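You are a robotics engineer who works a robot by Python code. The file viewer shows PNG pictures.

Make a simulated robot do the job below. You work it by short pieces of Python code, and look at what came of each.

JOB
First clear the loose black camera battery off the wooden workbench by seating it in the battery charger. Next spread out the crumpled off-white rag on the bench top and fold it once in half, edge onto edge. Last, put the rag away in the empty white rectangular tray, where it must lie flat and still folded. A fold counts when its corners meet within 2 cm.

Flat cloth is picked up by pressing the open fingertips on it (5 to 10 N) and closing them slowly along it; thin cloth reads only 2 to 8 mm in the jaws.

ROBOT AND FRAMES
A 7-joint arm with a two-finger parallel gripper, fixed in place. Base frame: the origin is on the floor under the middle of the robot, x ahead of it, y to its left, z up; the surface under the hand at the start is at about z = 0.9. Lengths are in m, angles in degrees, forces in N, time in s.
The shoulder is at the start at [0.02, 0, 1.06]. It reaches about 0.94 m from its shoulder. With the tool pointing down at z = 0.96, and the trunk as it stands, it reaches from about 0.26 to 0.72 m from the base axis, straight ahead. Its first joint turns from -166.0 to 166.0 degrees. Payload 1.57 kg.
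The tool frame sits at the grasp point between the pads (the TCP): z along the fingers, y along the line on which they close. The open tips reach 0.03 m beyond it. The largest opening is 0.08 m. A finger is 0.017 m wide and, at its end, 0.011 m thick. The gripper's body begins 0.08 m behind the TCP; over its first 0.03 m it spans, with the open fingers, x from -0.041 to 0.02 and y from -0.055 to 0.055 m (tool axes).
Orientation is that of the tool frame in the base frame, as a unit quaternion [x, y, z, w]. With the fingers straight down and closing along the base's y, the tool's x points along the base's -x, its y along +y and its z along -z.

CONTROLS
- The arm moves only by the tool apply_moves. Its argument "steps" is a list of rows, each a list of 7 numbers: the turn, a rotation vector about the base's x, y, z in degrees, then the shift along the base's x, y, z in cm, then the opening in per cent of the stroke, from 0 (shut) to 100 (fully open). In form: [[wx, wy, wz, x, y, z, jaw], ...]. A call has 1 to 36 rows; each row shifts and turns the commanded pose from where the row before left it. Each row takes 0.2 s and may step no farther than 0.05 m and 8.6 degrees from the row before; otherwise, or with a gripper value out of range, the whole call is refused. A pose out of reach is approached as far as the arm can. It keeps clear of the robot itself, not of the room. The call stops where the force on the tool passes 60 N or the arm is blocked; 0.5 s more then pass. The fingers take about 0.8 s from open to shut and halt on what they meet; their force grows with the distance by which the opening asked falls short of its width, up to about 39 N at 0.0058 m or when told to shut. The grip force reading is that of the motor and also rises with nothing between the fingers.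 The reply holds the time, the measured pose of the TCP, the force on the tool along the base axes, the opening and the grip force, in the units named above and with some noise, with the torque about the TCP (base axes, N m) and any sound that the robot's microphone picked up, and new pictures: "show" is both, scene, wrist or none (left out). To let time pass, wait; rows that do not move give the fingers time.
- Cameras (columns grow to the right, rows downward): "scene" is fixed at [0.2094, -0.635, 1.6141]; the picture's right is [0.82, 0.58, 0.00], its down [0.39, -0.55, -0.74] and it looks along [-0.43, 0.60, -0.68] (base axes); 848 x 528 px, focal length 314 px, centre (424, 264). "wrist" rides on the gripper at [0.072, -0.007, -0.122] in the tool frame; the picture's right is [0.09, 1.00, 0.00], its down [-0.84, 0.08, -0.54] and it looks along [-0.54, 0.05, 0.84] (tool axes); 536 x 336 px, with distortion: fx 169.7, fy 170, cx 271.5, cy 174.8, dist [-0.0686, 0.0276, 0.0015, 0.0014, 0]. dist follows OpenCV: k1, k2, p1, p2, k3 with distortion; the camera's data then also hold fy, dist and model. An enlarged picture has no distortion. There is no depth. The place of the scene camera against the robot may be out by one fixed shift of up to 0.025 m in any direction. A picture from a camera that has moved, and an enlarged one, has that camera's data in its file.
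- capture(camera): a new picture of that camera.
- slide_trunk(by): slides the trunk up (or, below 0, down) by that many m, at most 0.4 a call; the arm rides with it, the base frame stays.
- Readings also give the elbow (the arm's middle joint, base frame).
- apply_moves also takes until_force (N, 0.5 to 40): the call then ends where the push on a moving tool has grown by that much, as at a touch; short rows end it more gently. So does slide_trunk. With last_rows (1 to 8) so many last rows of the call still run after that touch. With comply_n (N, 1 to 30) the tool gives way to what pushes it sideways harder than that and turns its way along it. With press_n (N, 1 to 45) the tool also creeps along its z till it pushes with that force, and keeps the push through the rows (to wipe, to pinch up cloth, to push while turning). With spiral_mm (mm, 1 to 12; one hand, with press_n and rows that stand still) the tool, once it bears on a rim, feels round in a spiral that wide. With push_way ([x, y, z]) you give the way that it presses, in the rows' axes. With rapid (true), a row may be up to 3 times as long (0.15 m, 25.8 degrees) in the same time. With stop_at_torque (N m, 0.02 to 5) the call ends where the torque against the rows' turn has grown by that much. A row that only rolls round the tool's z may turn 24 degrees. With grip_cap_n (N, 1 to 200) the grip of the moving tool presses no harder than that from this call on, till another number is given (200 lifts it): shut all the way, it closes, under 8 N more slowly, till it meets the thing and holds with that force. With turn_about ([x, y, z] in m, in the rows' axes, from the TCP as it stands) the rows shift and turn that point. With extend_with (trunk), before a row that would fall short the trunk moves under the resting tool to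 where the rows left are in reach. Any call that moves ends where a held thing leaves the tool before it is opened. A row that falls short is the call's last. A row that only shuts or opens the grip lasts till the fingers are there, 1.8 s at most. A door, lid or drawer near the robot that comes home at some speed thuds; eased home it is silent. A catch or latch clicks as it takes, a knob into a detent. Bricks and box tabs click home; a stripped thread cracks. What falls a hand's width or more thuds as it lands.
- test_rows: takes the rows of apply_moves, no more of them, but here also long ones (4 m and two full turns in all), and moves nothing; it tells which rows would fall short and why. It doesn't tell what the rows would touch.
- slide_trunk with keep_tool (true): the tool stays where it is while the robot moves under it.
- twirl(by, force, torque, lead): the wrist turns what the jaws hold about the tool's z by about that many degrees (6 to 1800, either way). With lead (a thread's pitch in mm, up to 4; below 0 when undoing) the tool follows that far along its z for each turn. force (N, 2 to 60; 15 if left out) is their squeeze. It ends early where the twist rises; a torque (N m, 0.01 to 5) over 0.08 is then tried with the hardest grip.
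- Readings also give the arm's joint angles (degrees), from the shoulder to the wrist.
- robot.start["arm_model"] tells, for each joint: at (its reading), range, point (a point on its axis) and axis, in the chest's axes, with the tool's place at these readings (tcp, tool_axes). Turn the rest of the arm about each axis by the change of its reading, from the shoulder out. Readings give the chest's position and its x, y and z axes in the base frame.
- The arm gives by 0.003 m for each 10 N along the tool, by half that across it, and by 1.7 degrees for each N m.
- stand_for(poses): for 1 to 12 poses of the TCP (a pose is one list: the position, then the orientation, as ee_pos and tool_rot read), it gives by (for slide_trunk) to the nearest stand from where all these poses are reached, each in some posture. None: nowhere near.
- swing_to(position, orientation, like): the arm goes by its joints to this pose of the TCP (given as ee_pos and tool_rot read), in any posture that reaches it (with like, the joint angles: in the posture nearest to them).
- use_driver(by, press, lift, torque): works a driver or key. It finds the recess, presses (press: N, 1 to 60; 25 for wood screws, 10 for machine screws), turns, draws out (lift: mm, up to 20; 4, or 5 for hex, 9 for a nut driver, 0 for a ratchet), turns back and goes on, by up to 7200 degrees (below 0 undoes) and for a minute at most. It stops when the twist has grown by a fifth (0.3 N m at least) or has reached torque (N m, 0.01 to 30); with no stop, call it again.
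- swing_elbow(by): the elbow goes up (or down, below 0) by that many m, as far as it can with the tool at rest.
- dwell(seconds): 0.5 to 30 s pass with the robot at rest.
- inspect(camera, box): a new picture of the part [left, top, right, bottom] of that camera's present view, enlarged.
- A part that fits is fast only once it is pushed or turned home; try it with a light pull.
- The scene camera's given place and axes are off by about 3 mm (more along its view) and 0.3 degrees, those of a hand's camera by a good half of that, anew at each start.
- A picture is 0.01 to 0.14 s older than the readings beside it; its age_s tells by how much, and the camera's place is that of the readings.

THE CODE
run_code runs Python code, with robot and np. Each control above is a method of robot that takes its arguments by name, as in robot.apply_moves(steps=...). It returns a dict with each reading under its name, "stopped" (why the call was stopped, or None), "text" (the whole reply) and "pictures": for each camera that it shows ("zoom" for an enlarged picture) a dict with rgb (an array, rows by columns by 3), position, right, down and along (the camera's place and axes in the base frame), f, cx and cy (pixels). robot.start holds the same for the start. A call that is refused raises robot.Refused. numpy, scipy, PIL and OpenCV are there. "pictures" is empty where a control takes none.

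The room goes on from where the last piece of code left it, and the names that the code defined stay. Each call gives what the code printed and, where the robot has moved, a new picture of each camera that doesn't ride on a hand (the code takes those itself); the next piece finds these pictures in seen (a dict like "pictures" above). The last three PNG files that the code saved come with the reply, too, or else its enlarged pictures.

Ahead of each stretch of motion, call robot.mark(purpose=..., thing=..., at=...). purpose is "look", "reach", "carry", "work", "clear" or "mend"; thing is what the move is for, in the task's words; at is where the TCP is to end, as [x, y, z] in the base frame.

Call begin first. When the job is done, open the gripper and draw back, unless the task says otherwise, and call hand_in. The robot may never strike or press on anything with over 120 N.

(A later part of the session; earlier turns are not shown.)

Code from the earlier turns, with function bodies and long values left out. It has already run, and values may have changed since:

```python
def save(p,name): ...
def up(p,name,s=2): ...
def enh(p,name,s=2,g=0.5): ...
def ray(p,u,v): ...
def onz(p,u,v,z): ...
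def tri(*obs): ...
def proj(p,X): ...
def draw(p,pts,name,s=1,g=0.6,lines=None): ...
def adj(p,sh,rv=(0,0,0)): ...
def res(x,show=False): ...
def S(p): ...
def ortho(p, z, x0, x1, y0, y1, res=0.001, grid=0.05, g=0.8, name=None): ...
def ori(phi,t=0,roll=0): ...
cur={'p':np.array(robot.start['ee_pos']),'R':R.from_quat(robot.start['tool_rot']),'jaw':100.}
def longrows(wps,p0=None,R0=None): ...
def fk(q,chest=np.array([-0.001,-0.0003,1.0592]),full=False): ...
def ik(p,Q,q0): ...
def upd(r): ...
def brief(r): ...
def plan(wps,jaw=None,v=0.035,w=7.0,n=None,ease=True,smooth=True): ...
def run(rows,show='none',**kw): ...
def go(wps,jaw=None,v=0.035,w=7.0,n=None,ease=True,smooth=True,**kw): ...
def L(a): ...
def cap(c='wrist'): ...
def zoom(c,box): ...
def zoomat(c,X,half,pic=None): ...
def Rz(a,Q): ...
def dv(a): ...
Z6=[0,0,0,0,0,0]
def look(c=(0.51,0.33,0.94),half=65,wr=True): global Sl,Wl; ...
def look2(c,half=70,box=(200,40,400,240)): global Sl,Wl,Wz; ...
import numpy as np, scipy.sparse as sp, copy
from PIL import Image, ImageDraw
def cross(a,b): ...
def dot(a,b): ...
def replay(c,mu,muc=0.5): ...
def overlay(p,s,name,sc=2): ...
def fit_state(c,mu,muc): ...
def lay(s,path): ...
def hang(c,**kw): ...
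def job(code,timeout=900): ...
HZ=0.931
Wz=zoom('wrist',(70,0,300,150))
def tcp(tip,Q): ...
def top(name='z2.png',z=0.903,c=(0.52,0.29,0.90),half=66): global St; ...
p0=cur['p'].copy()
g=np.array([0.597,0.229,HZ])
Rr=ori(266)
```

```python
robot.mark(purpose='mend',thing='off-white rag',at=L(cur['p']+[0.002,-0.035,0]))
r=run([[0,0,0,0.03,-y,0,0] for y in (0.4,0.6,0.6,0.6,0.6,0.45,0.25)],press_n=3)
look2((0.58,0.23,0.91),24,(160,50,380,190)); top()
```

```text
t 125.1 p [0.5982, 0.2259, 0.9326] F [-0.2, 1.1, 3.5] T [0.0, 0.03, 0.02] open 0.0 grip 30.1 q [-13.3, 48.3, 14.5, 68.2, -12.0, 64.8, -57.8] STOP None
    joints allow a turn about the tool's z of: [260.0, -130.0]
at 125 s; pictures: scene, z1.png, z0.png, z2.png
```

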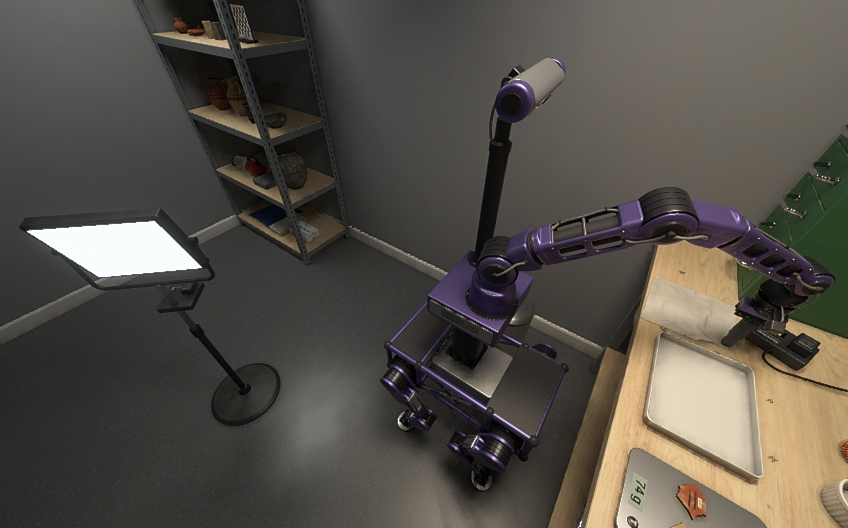

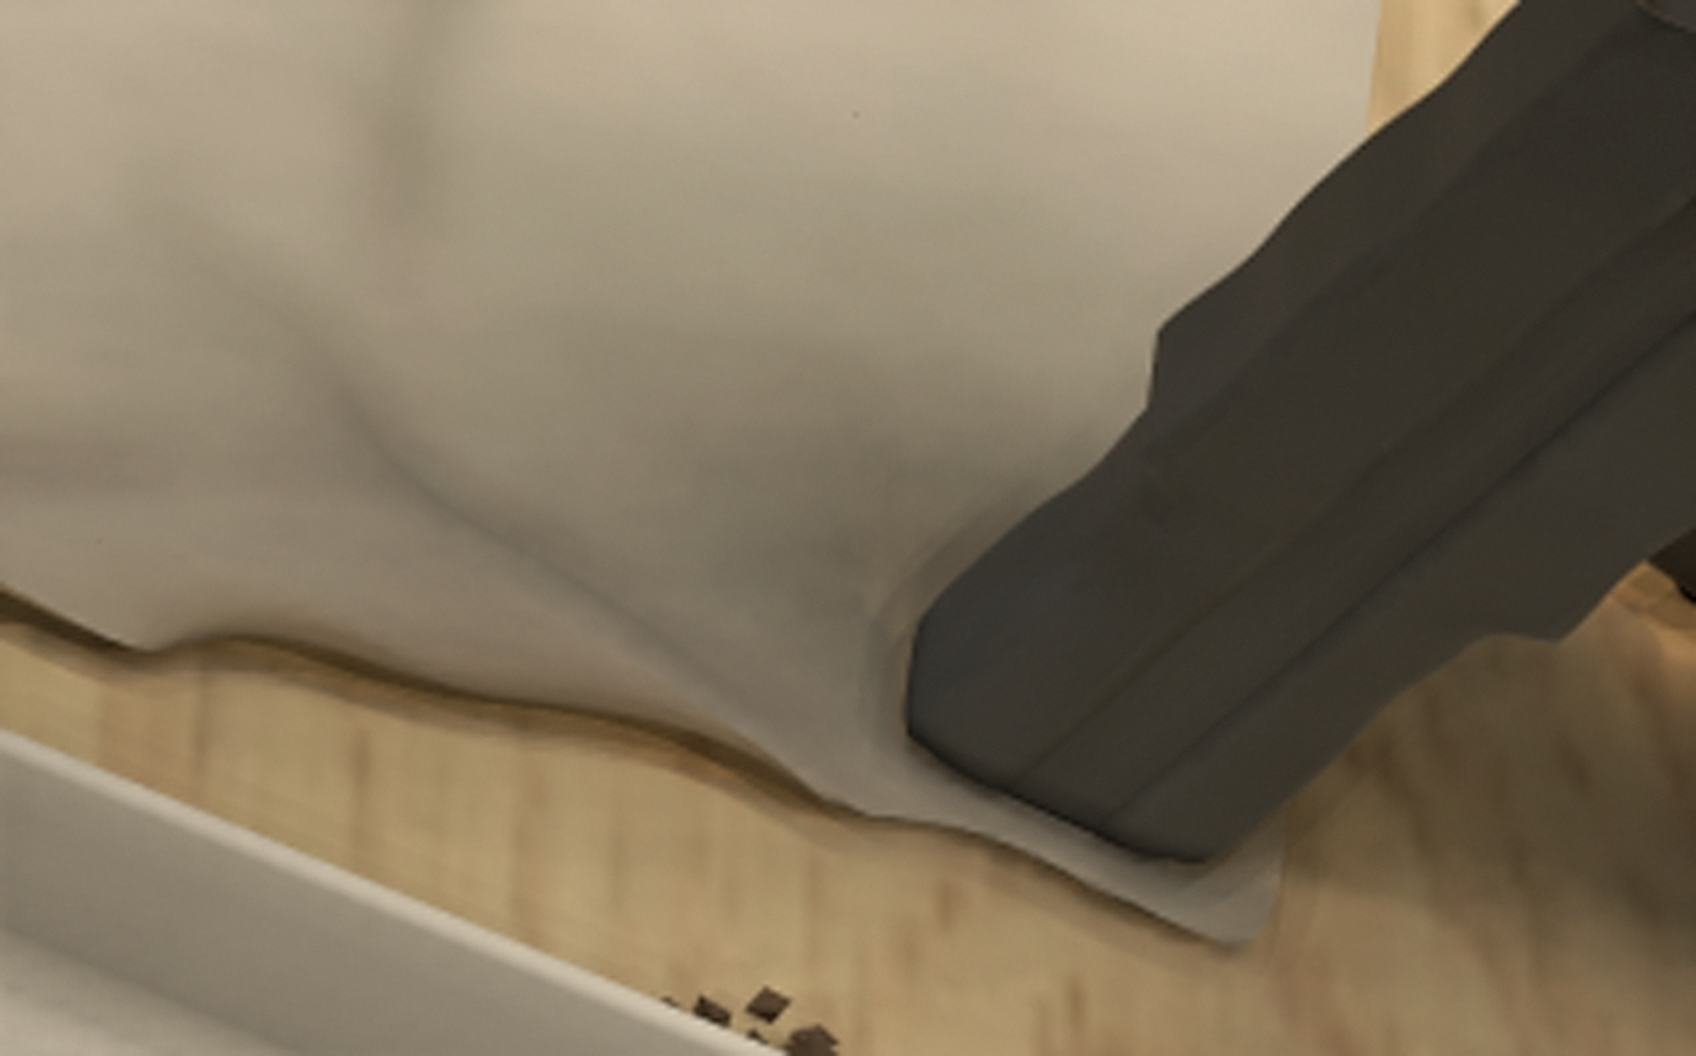

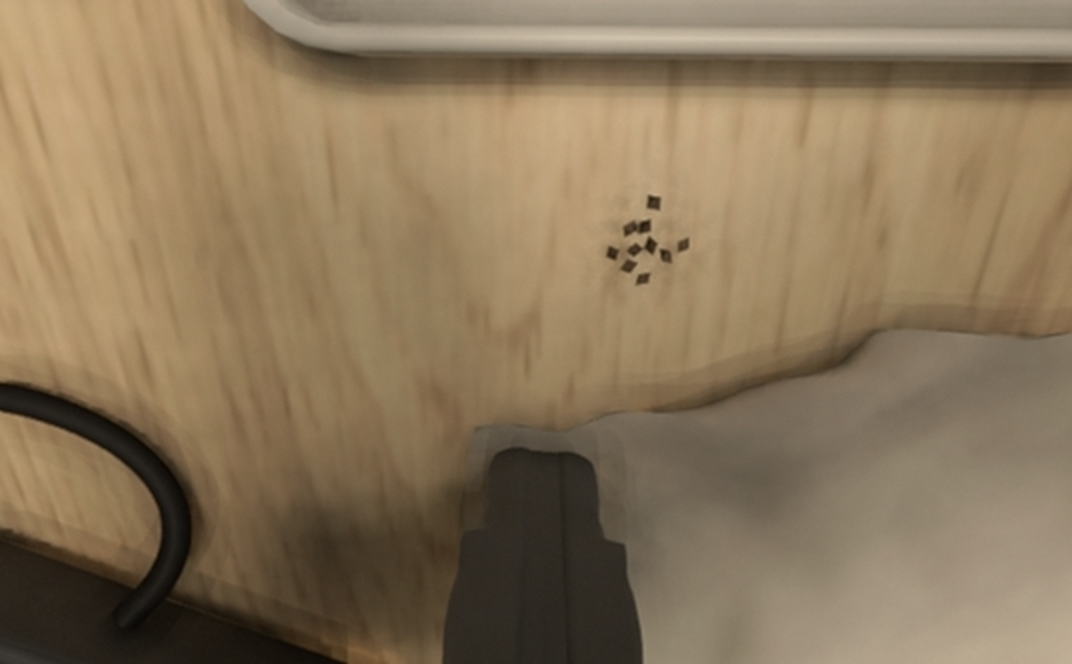

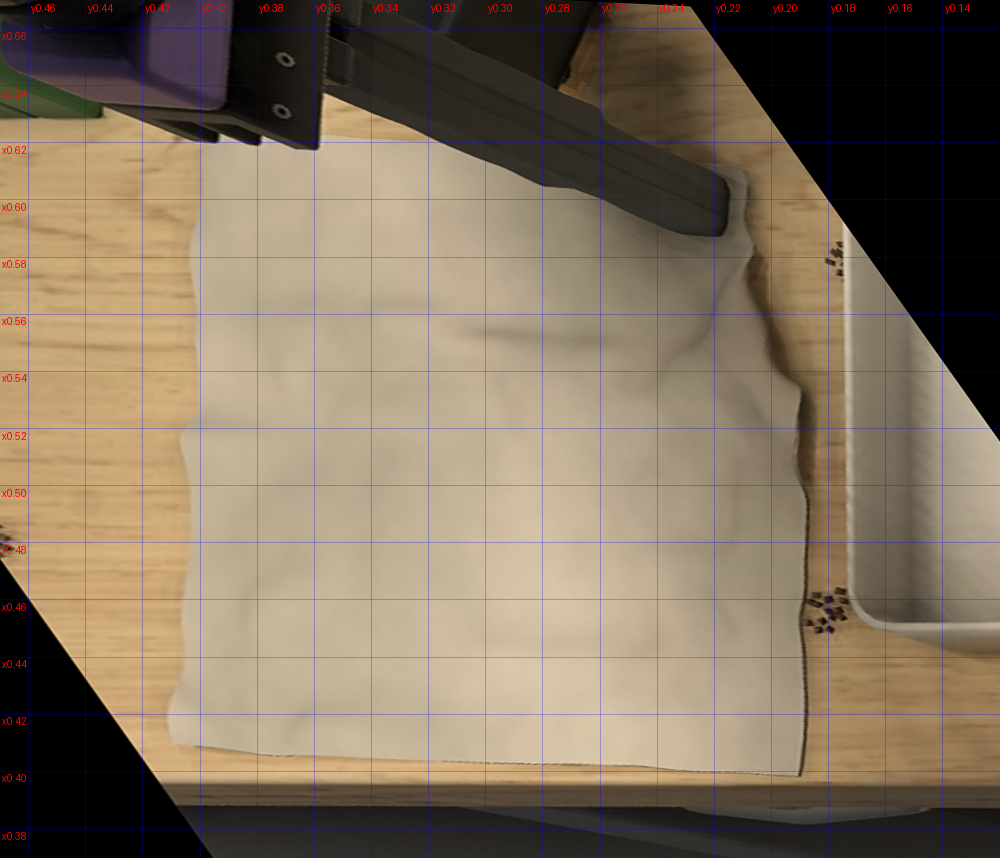

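```python
look2((0.52,0.29,0.90),70,(150,0,450,300)); top()
```

```text
at 125 s; pictures: z1.png, z0.png, z2.png
```

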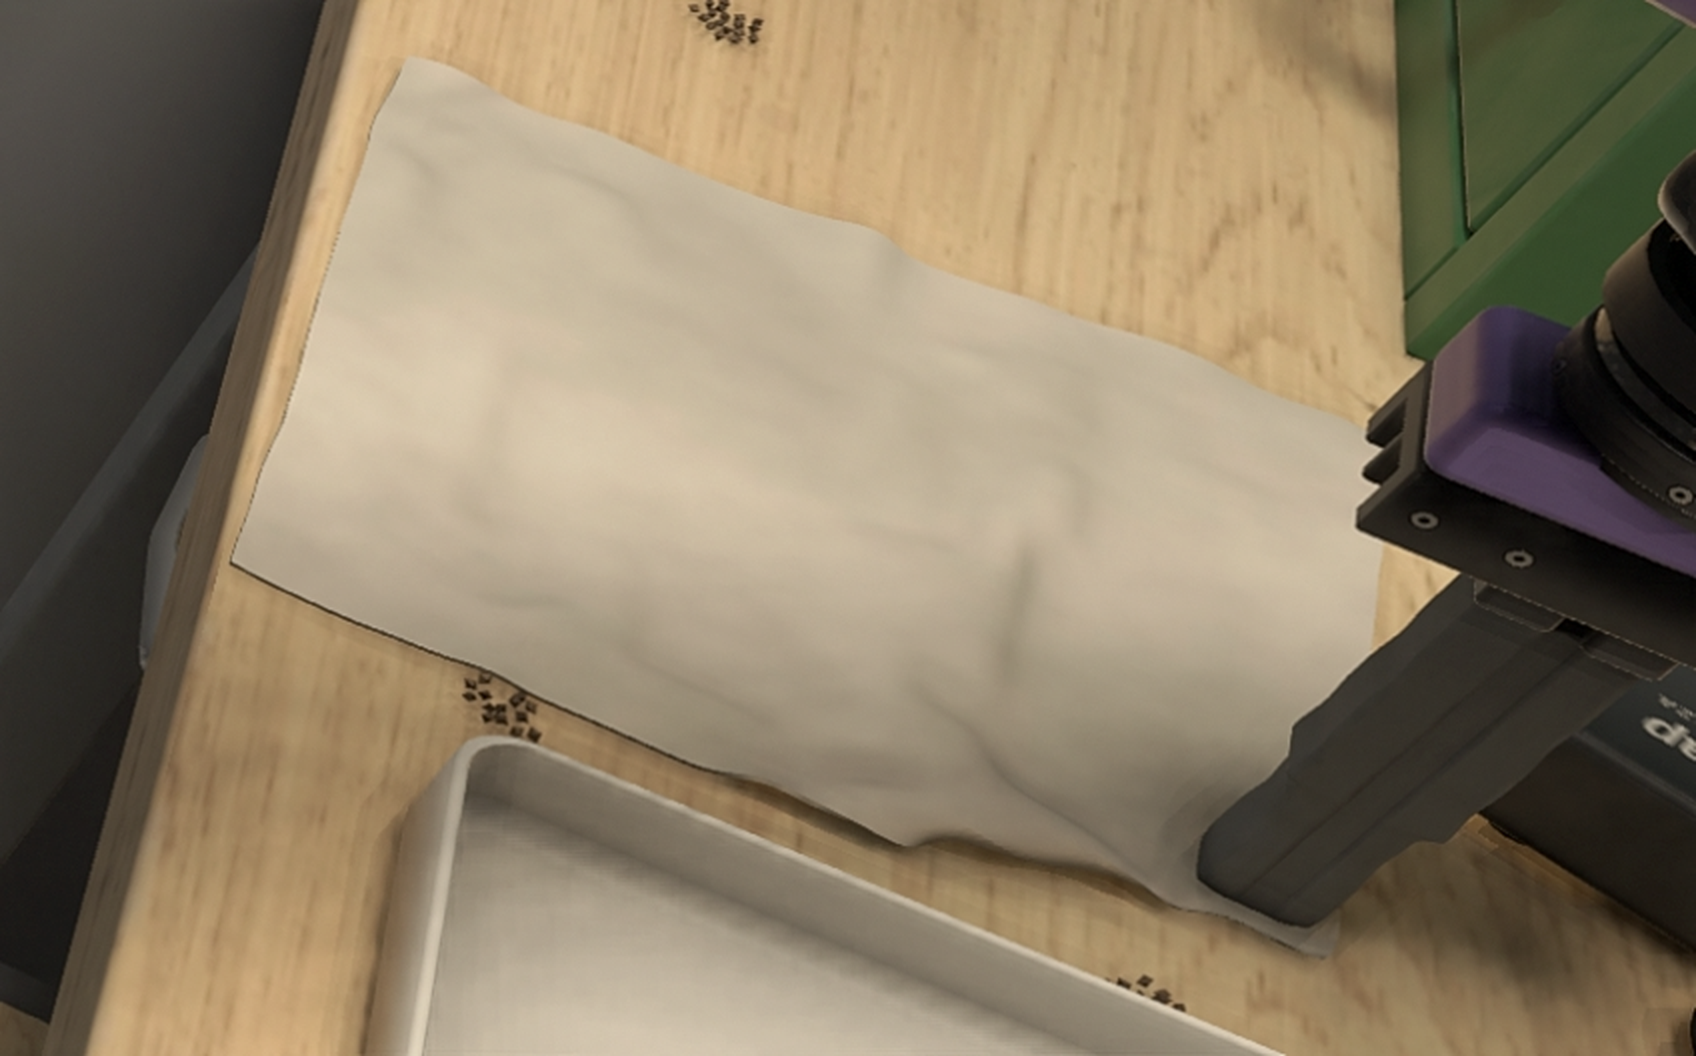

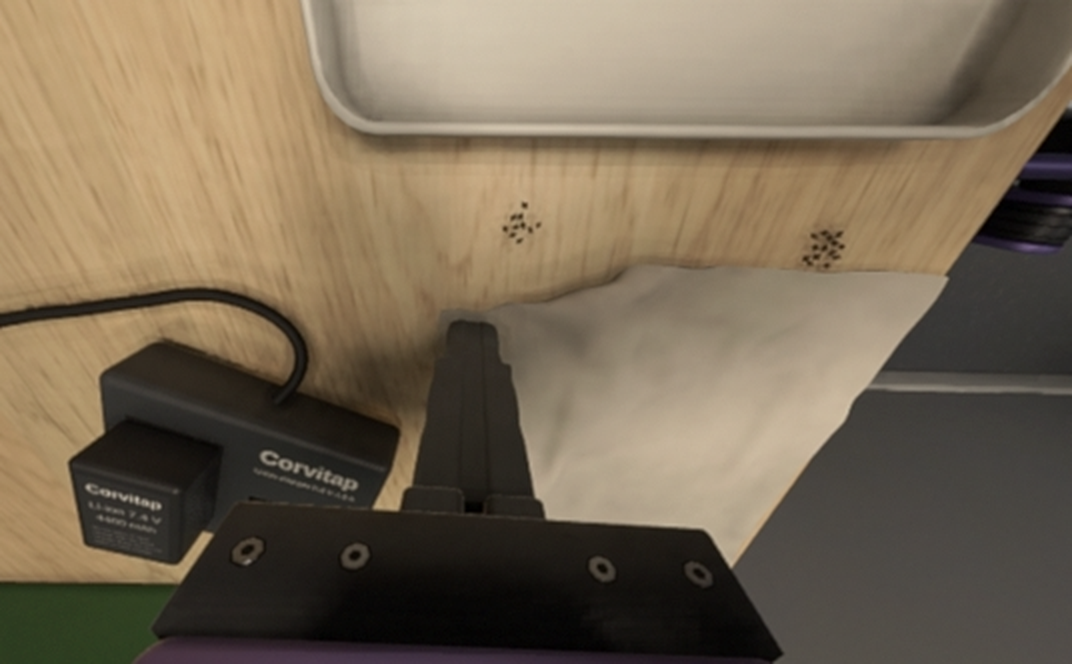

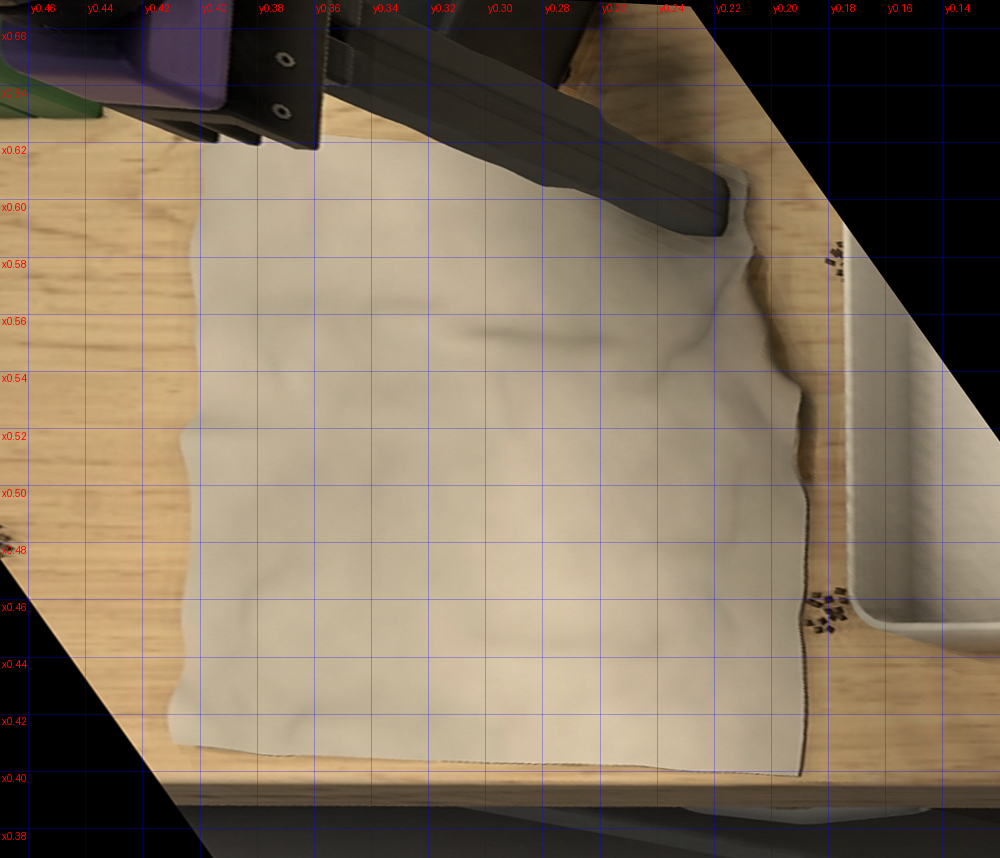

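```python
robot.mark(purpose='reach',thing='off-white rag',at=[0.599,0.293,0.931])
Q=ori(268)
rows=plan([([0.598,0.230,0.952],ori(266.3)),([0.598,0.262,0.958],ori(267)),([0.598,0.293,0.945],Q)],v=0.022)
n=len(rows)
for i,r in enumerate(rows): r[6]=float(np.clip((i-1)/(n-3),0,1)*38)
print(n,np.round(rows,2))
r=run(rows)
look2((0.52,0.29,0.90),70,(170,60,370,185)); top()
```

```text
5 [[ 0.    0.11  0.28 -0.02  0.2   1.51  0.  ]
 [ 0.    0.06  0.43 -0.    1.2   0.8   0.  ]
 [ 0.    0.    0.44  0.    2.26  0.23 19.  ]
 [ 0.    0.    0.59  0.    1.87 -0.54 38.  ]
 [ 0.    0.    0.39  0.    1.17 -0.76 38.  ]]
t 126.7 p [0.5991, 0.2922, 0.9447] F [0.5, -0.3, 0.4] T [-0.02, -0.02, 0.0] open 0.0304 grip 0.0 q [-19.7, 53.0, 15.0, 57.3, -12.8, 71.3, -55.0] STOP None
    joints allow a turn about the tool's z of: [250.0, -130.0]
at 127 s; pictures: scene, z1.png, z0.png, z2.png
```

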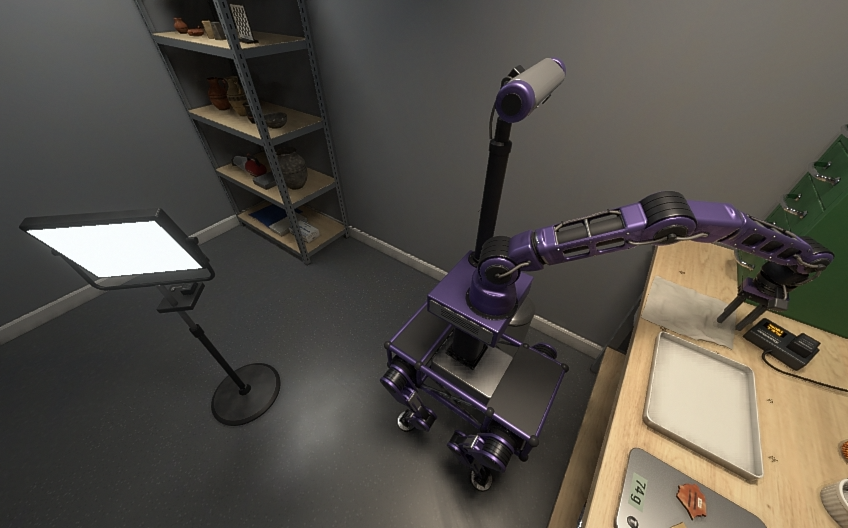

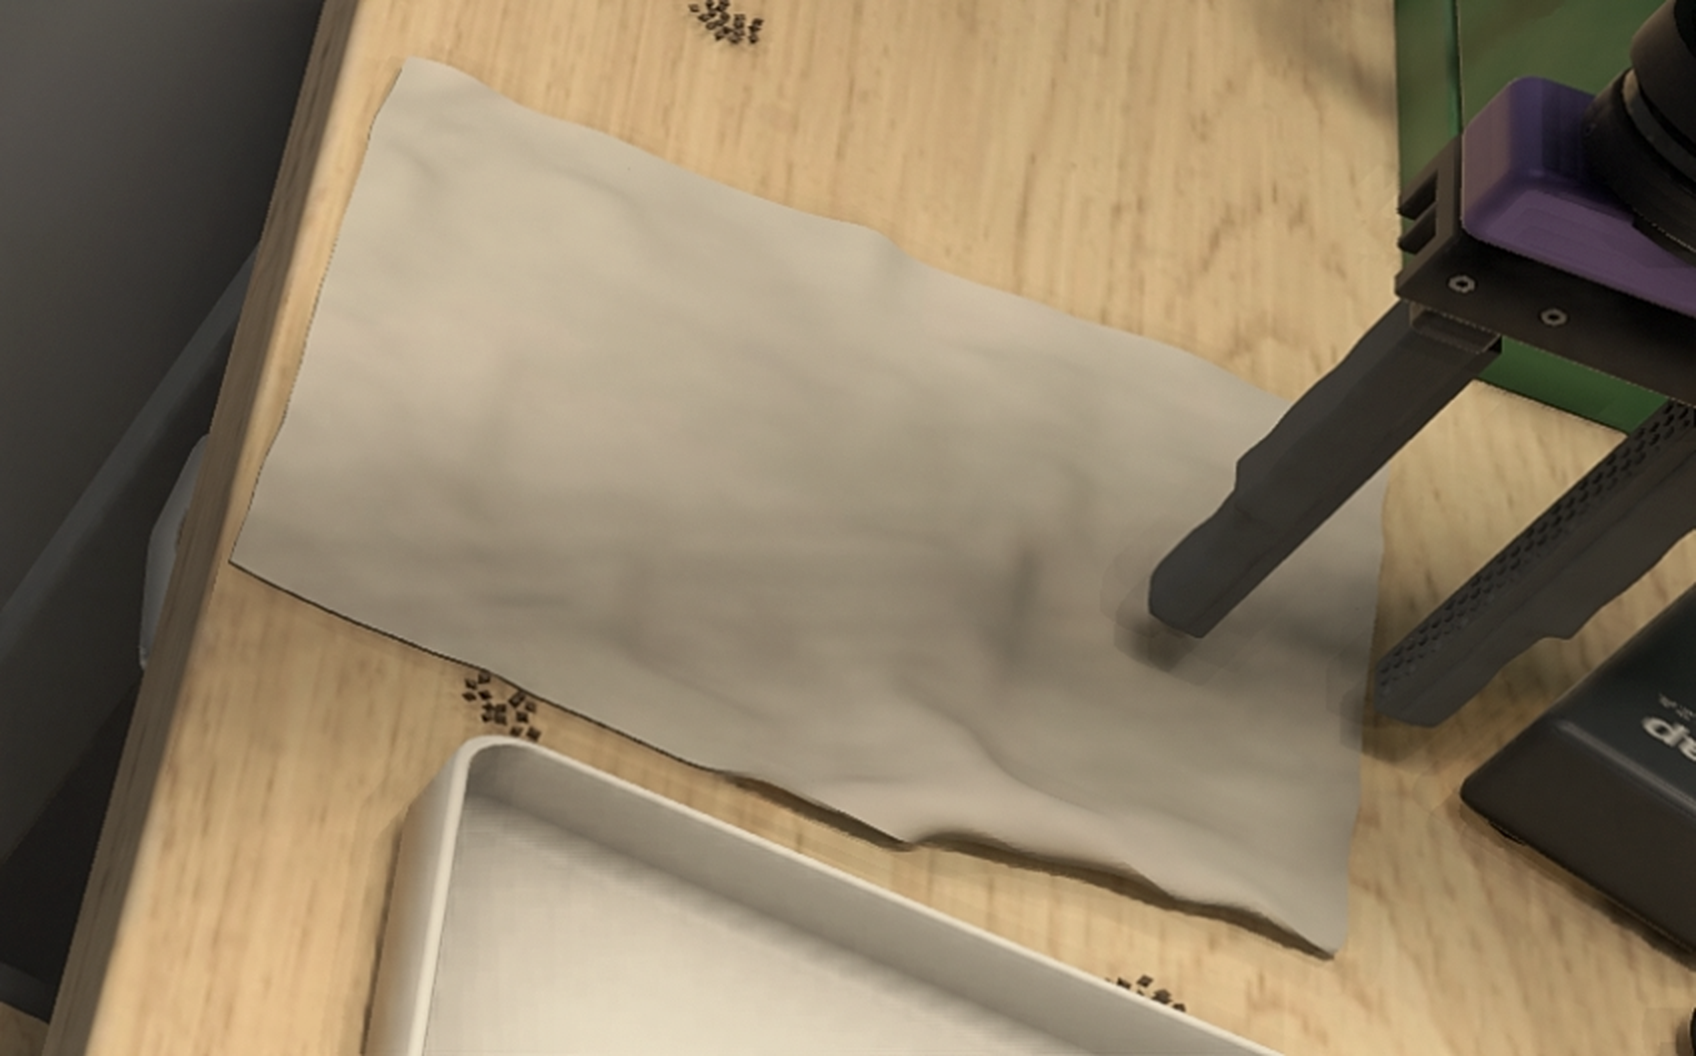

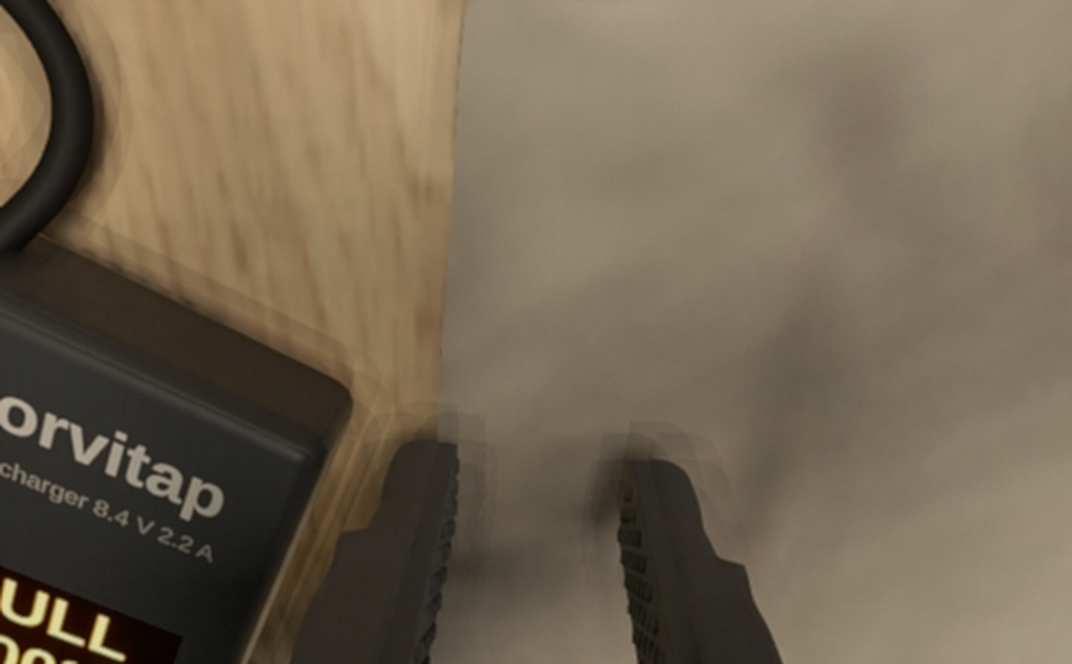

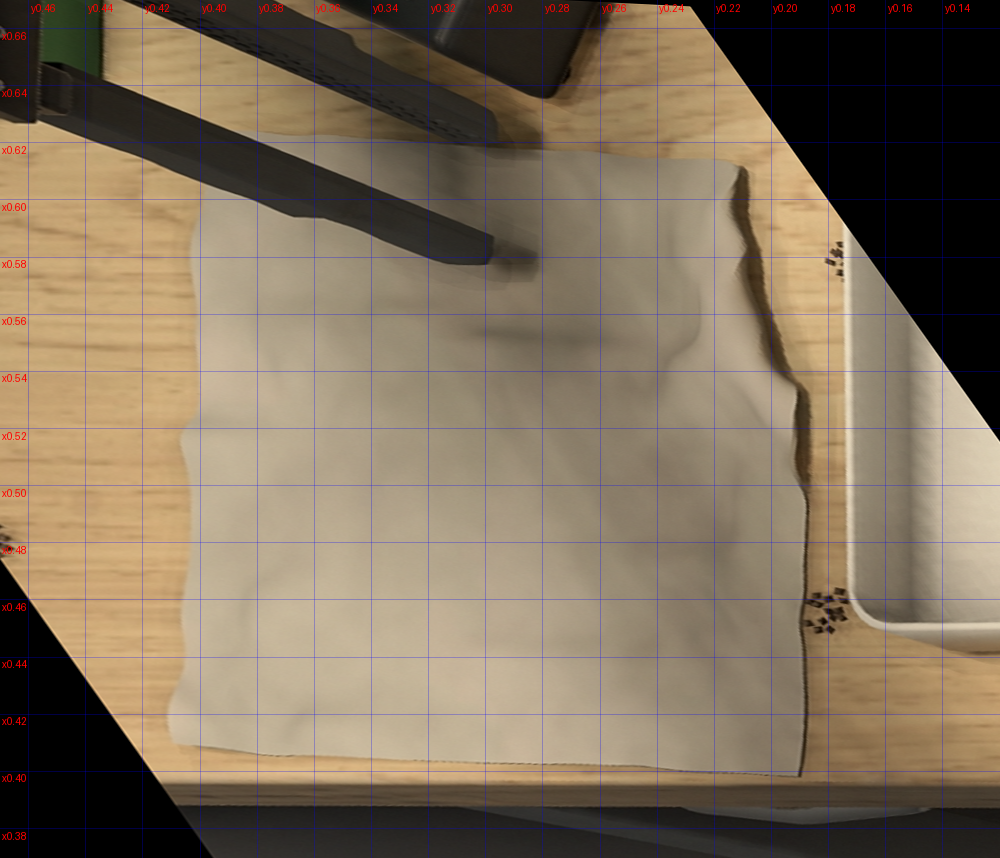

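```python
print(L(onz(Wz,440/2,400/2,0.902)),L(onz(Wz,460/2,50/2,0.902)))
r=run([[0,0,0,-0.03,0.03,-0.45,38]]*2+[[0,0,0,0,0,-0.2,38]]*6,until_force=3)
robot.mark(purpose='work',thing='off-white rag',at=[0.599,0.293,0.931])
r=run([Z6+[38]]*3+[Z6+[j] for j in (33,28,23,18,13,8,0,0)],press_n=7)
look2((0.52,0.29,0.90),70,(170,60,370,185)); top()
```

```text
[0.62, 0.2763, 0.902] [0.6164, 0.2185, 0.902]
t 128.4 p [0.5981, 0.2939, 0.9314] F [-0.4, -0.4, 1.5] T [-0.03, 0.02, 0.0] open 0.0304 grip 0.1 q [-19.7, 53.6, 14.9, 58.2, -12.9, 69.6, -54.8] STOP stopped in row 6: the force on the tool changed by as much as was asked; the commanded pose now lies on the row's line, as far along as the tool got
    joints allow a turn about the tool's z of: [250.0, -130.0]
    stopped in row 6: the force on the tool changed by as much as was asked; the commanded pose now lies on the row's line, as far along as the tool got
t 132.2 p [0.5979, 0.2944, 0.9311] F [-0.5, -0.1, 6.8] T [-0.01, -0.02, -0.01] open 0.0018 grip 39.5 q [-19.9, 53.7, 14.8, 58.3, -13.1, 69.4, -54.6] STOP None
    mean force: [-0.26, -0.15, 6.62]
    joints allow a turn about the tool's z of: [250.0, -130.0]
at 132 s; pictures: scene, z1.png, z0.png, z2.png
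```

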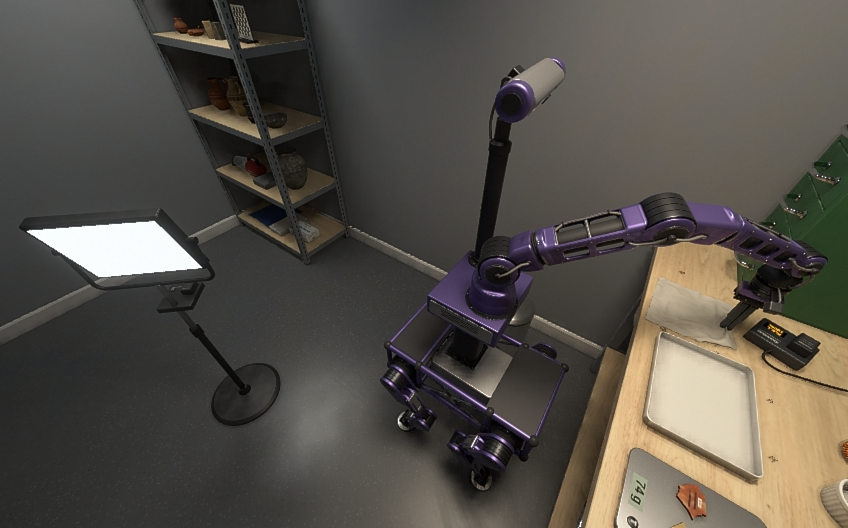

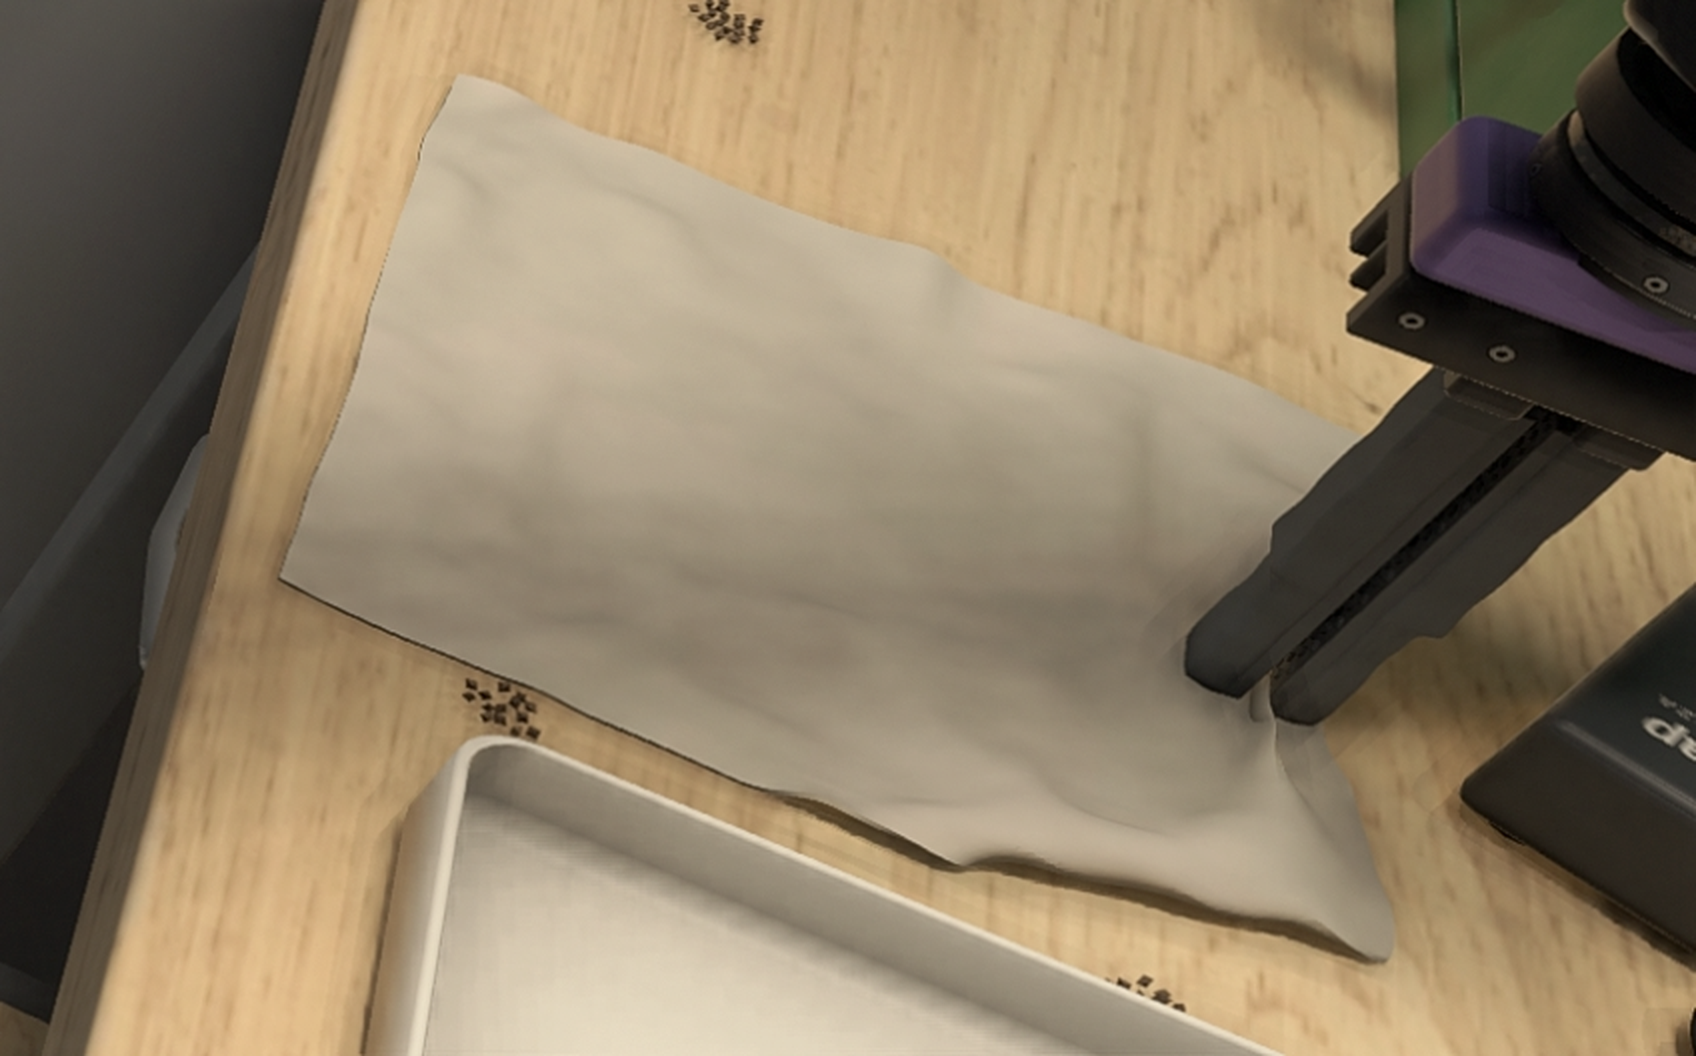

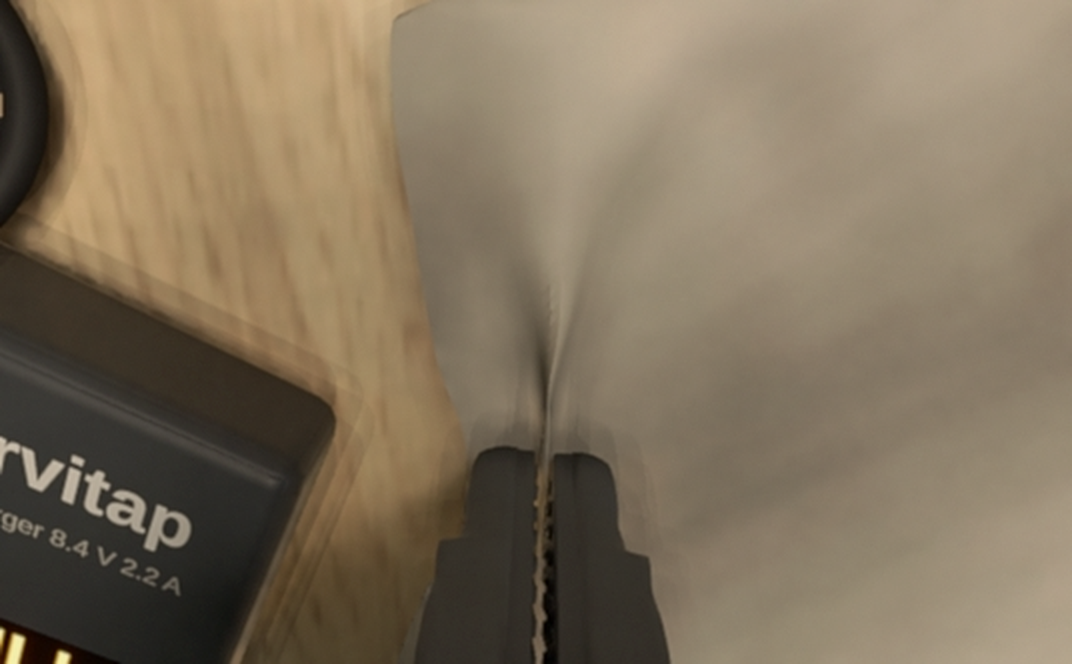

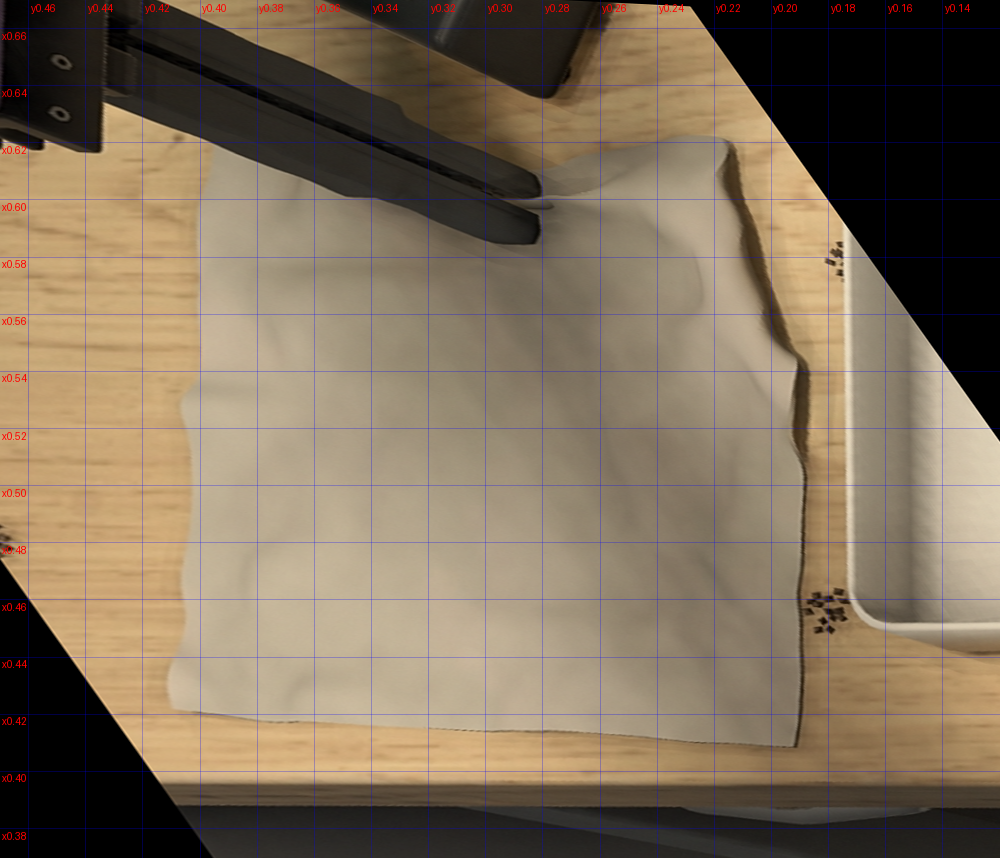

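```python
P0=cur['p'].copy(); P1=np.array([0.446,0.300,0.940]); H=0.054
def arc(a):
    u=(1-np.cos(a))/2; p=P0+(P1-P0)*u; p[2]+=H*np.sin(a); return p
robot.mark(purpose='work',thing='off-white rag',at=L(P1))
r=go([(arc(a),ori(268)) for a in np.radians([20,40,60,80,100])],jaw=0,v=0.016)
look2((0.52,0.29,0.91),70,(100,0,500,250)); top()
```

```text
t 134.6 p [0.509, 0.2959, 0.9846] F [-0.3, 0.2, -0.2] T [-0.01, -0.02, 0.01] open 0.0018 grip 38.9 q [-20.4, 37.1, 16.7, 79.5, -11.0, 65.3, -49.4] STOP None
    joints allow a turn about the tool's z of: [260.0, -150.0]
at 136 s; pictures: scene, z1.png, z0.png, z2.png
```

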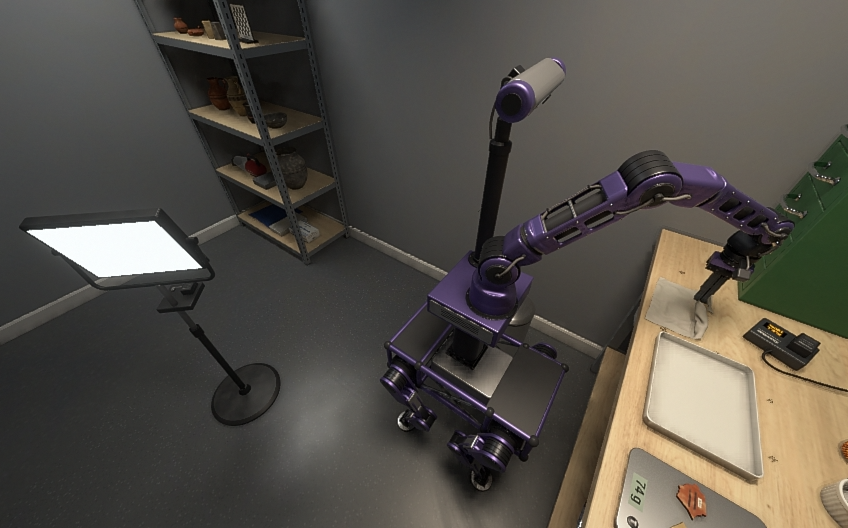

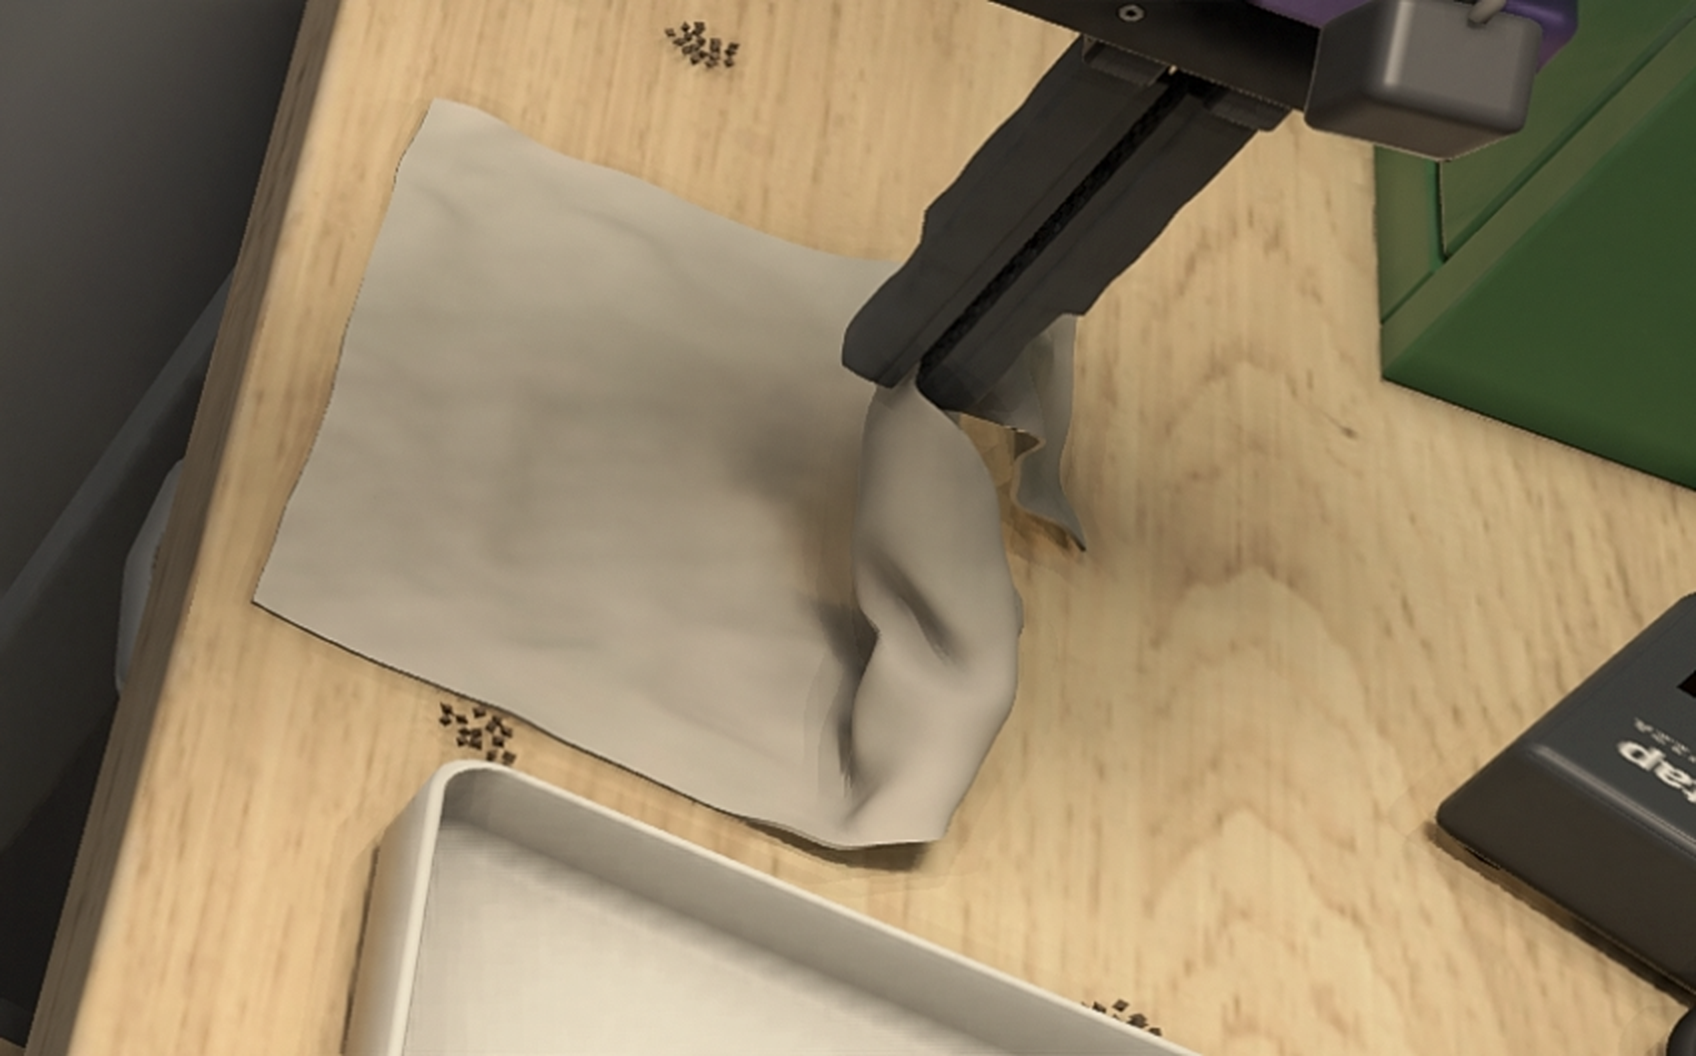

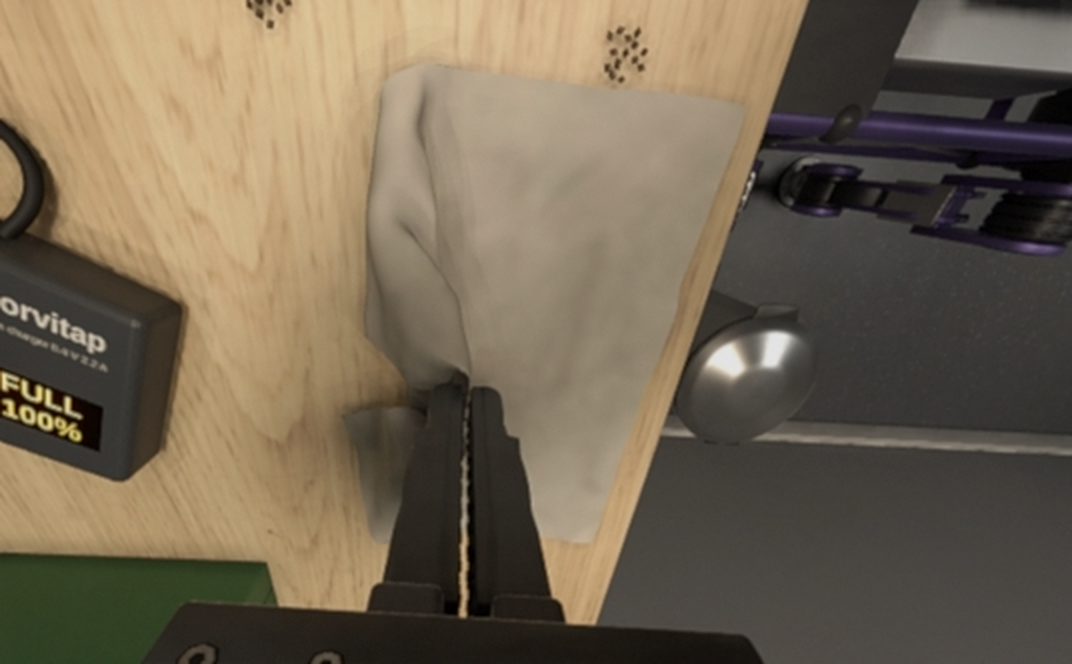

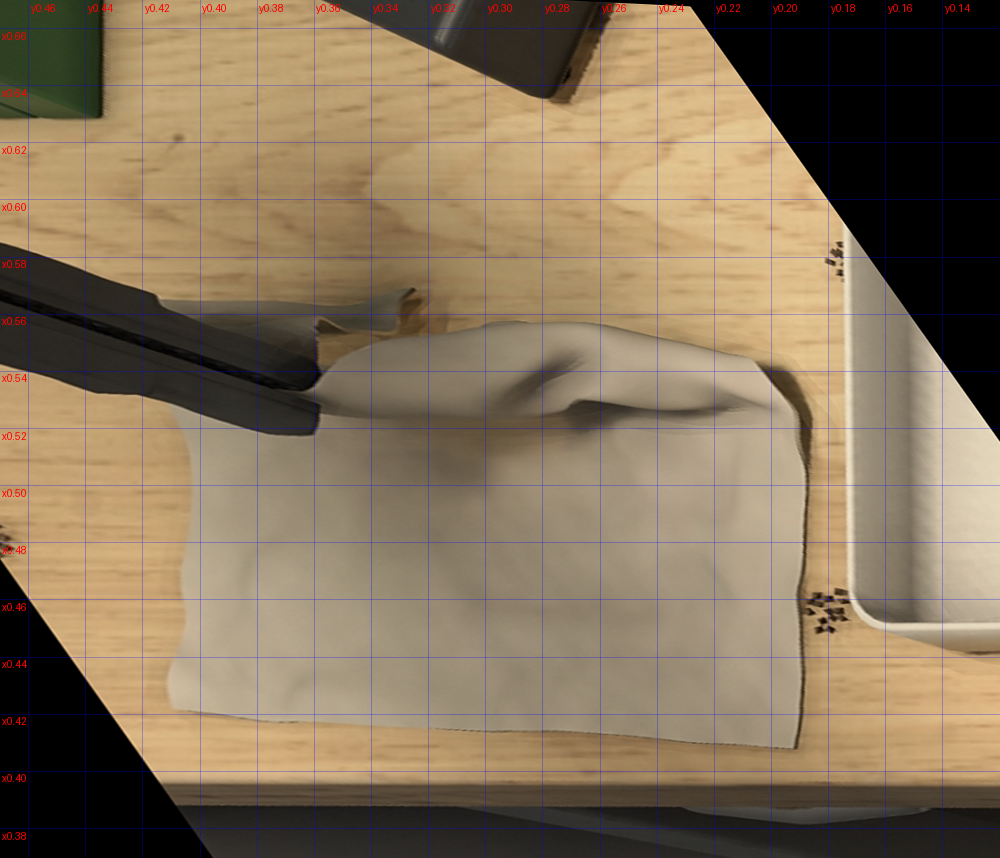

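```python
Sa=zoomat('scene',(0.54,0.29,0.92),40); Wa=zoom('wrist',(190,10,330,230)); Wf=cap()
enh(Sa,'z1.png',2,0.8); enh(Wa,'z0.png',2,0.8)
import shutil,os
print(shutil.which('gcc'),shutil.which('cc'),shutil.which('clang'),os.cpu_count(),Wa['rgb'].shape)
```

```text
None None None 2 (332, 536, 3)
at 136 s; pictures: z1.png, z0.png
```

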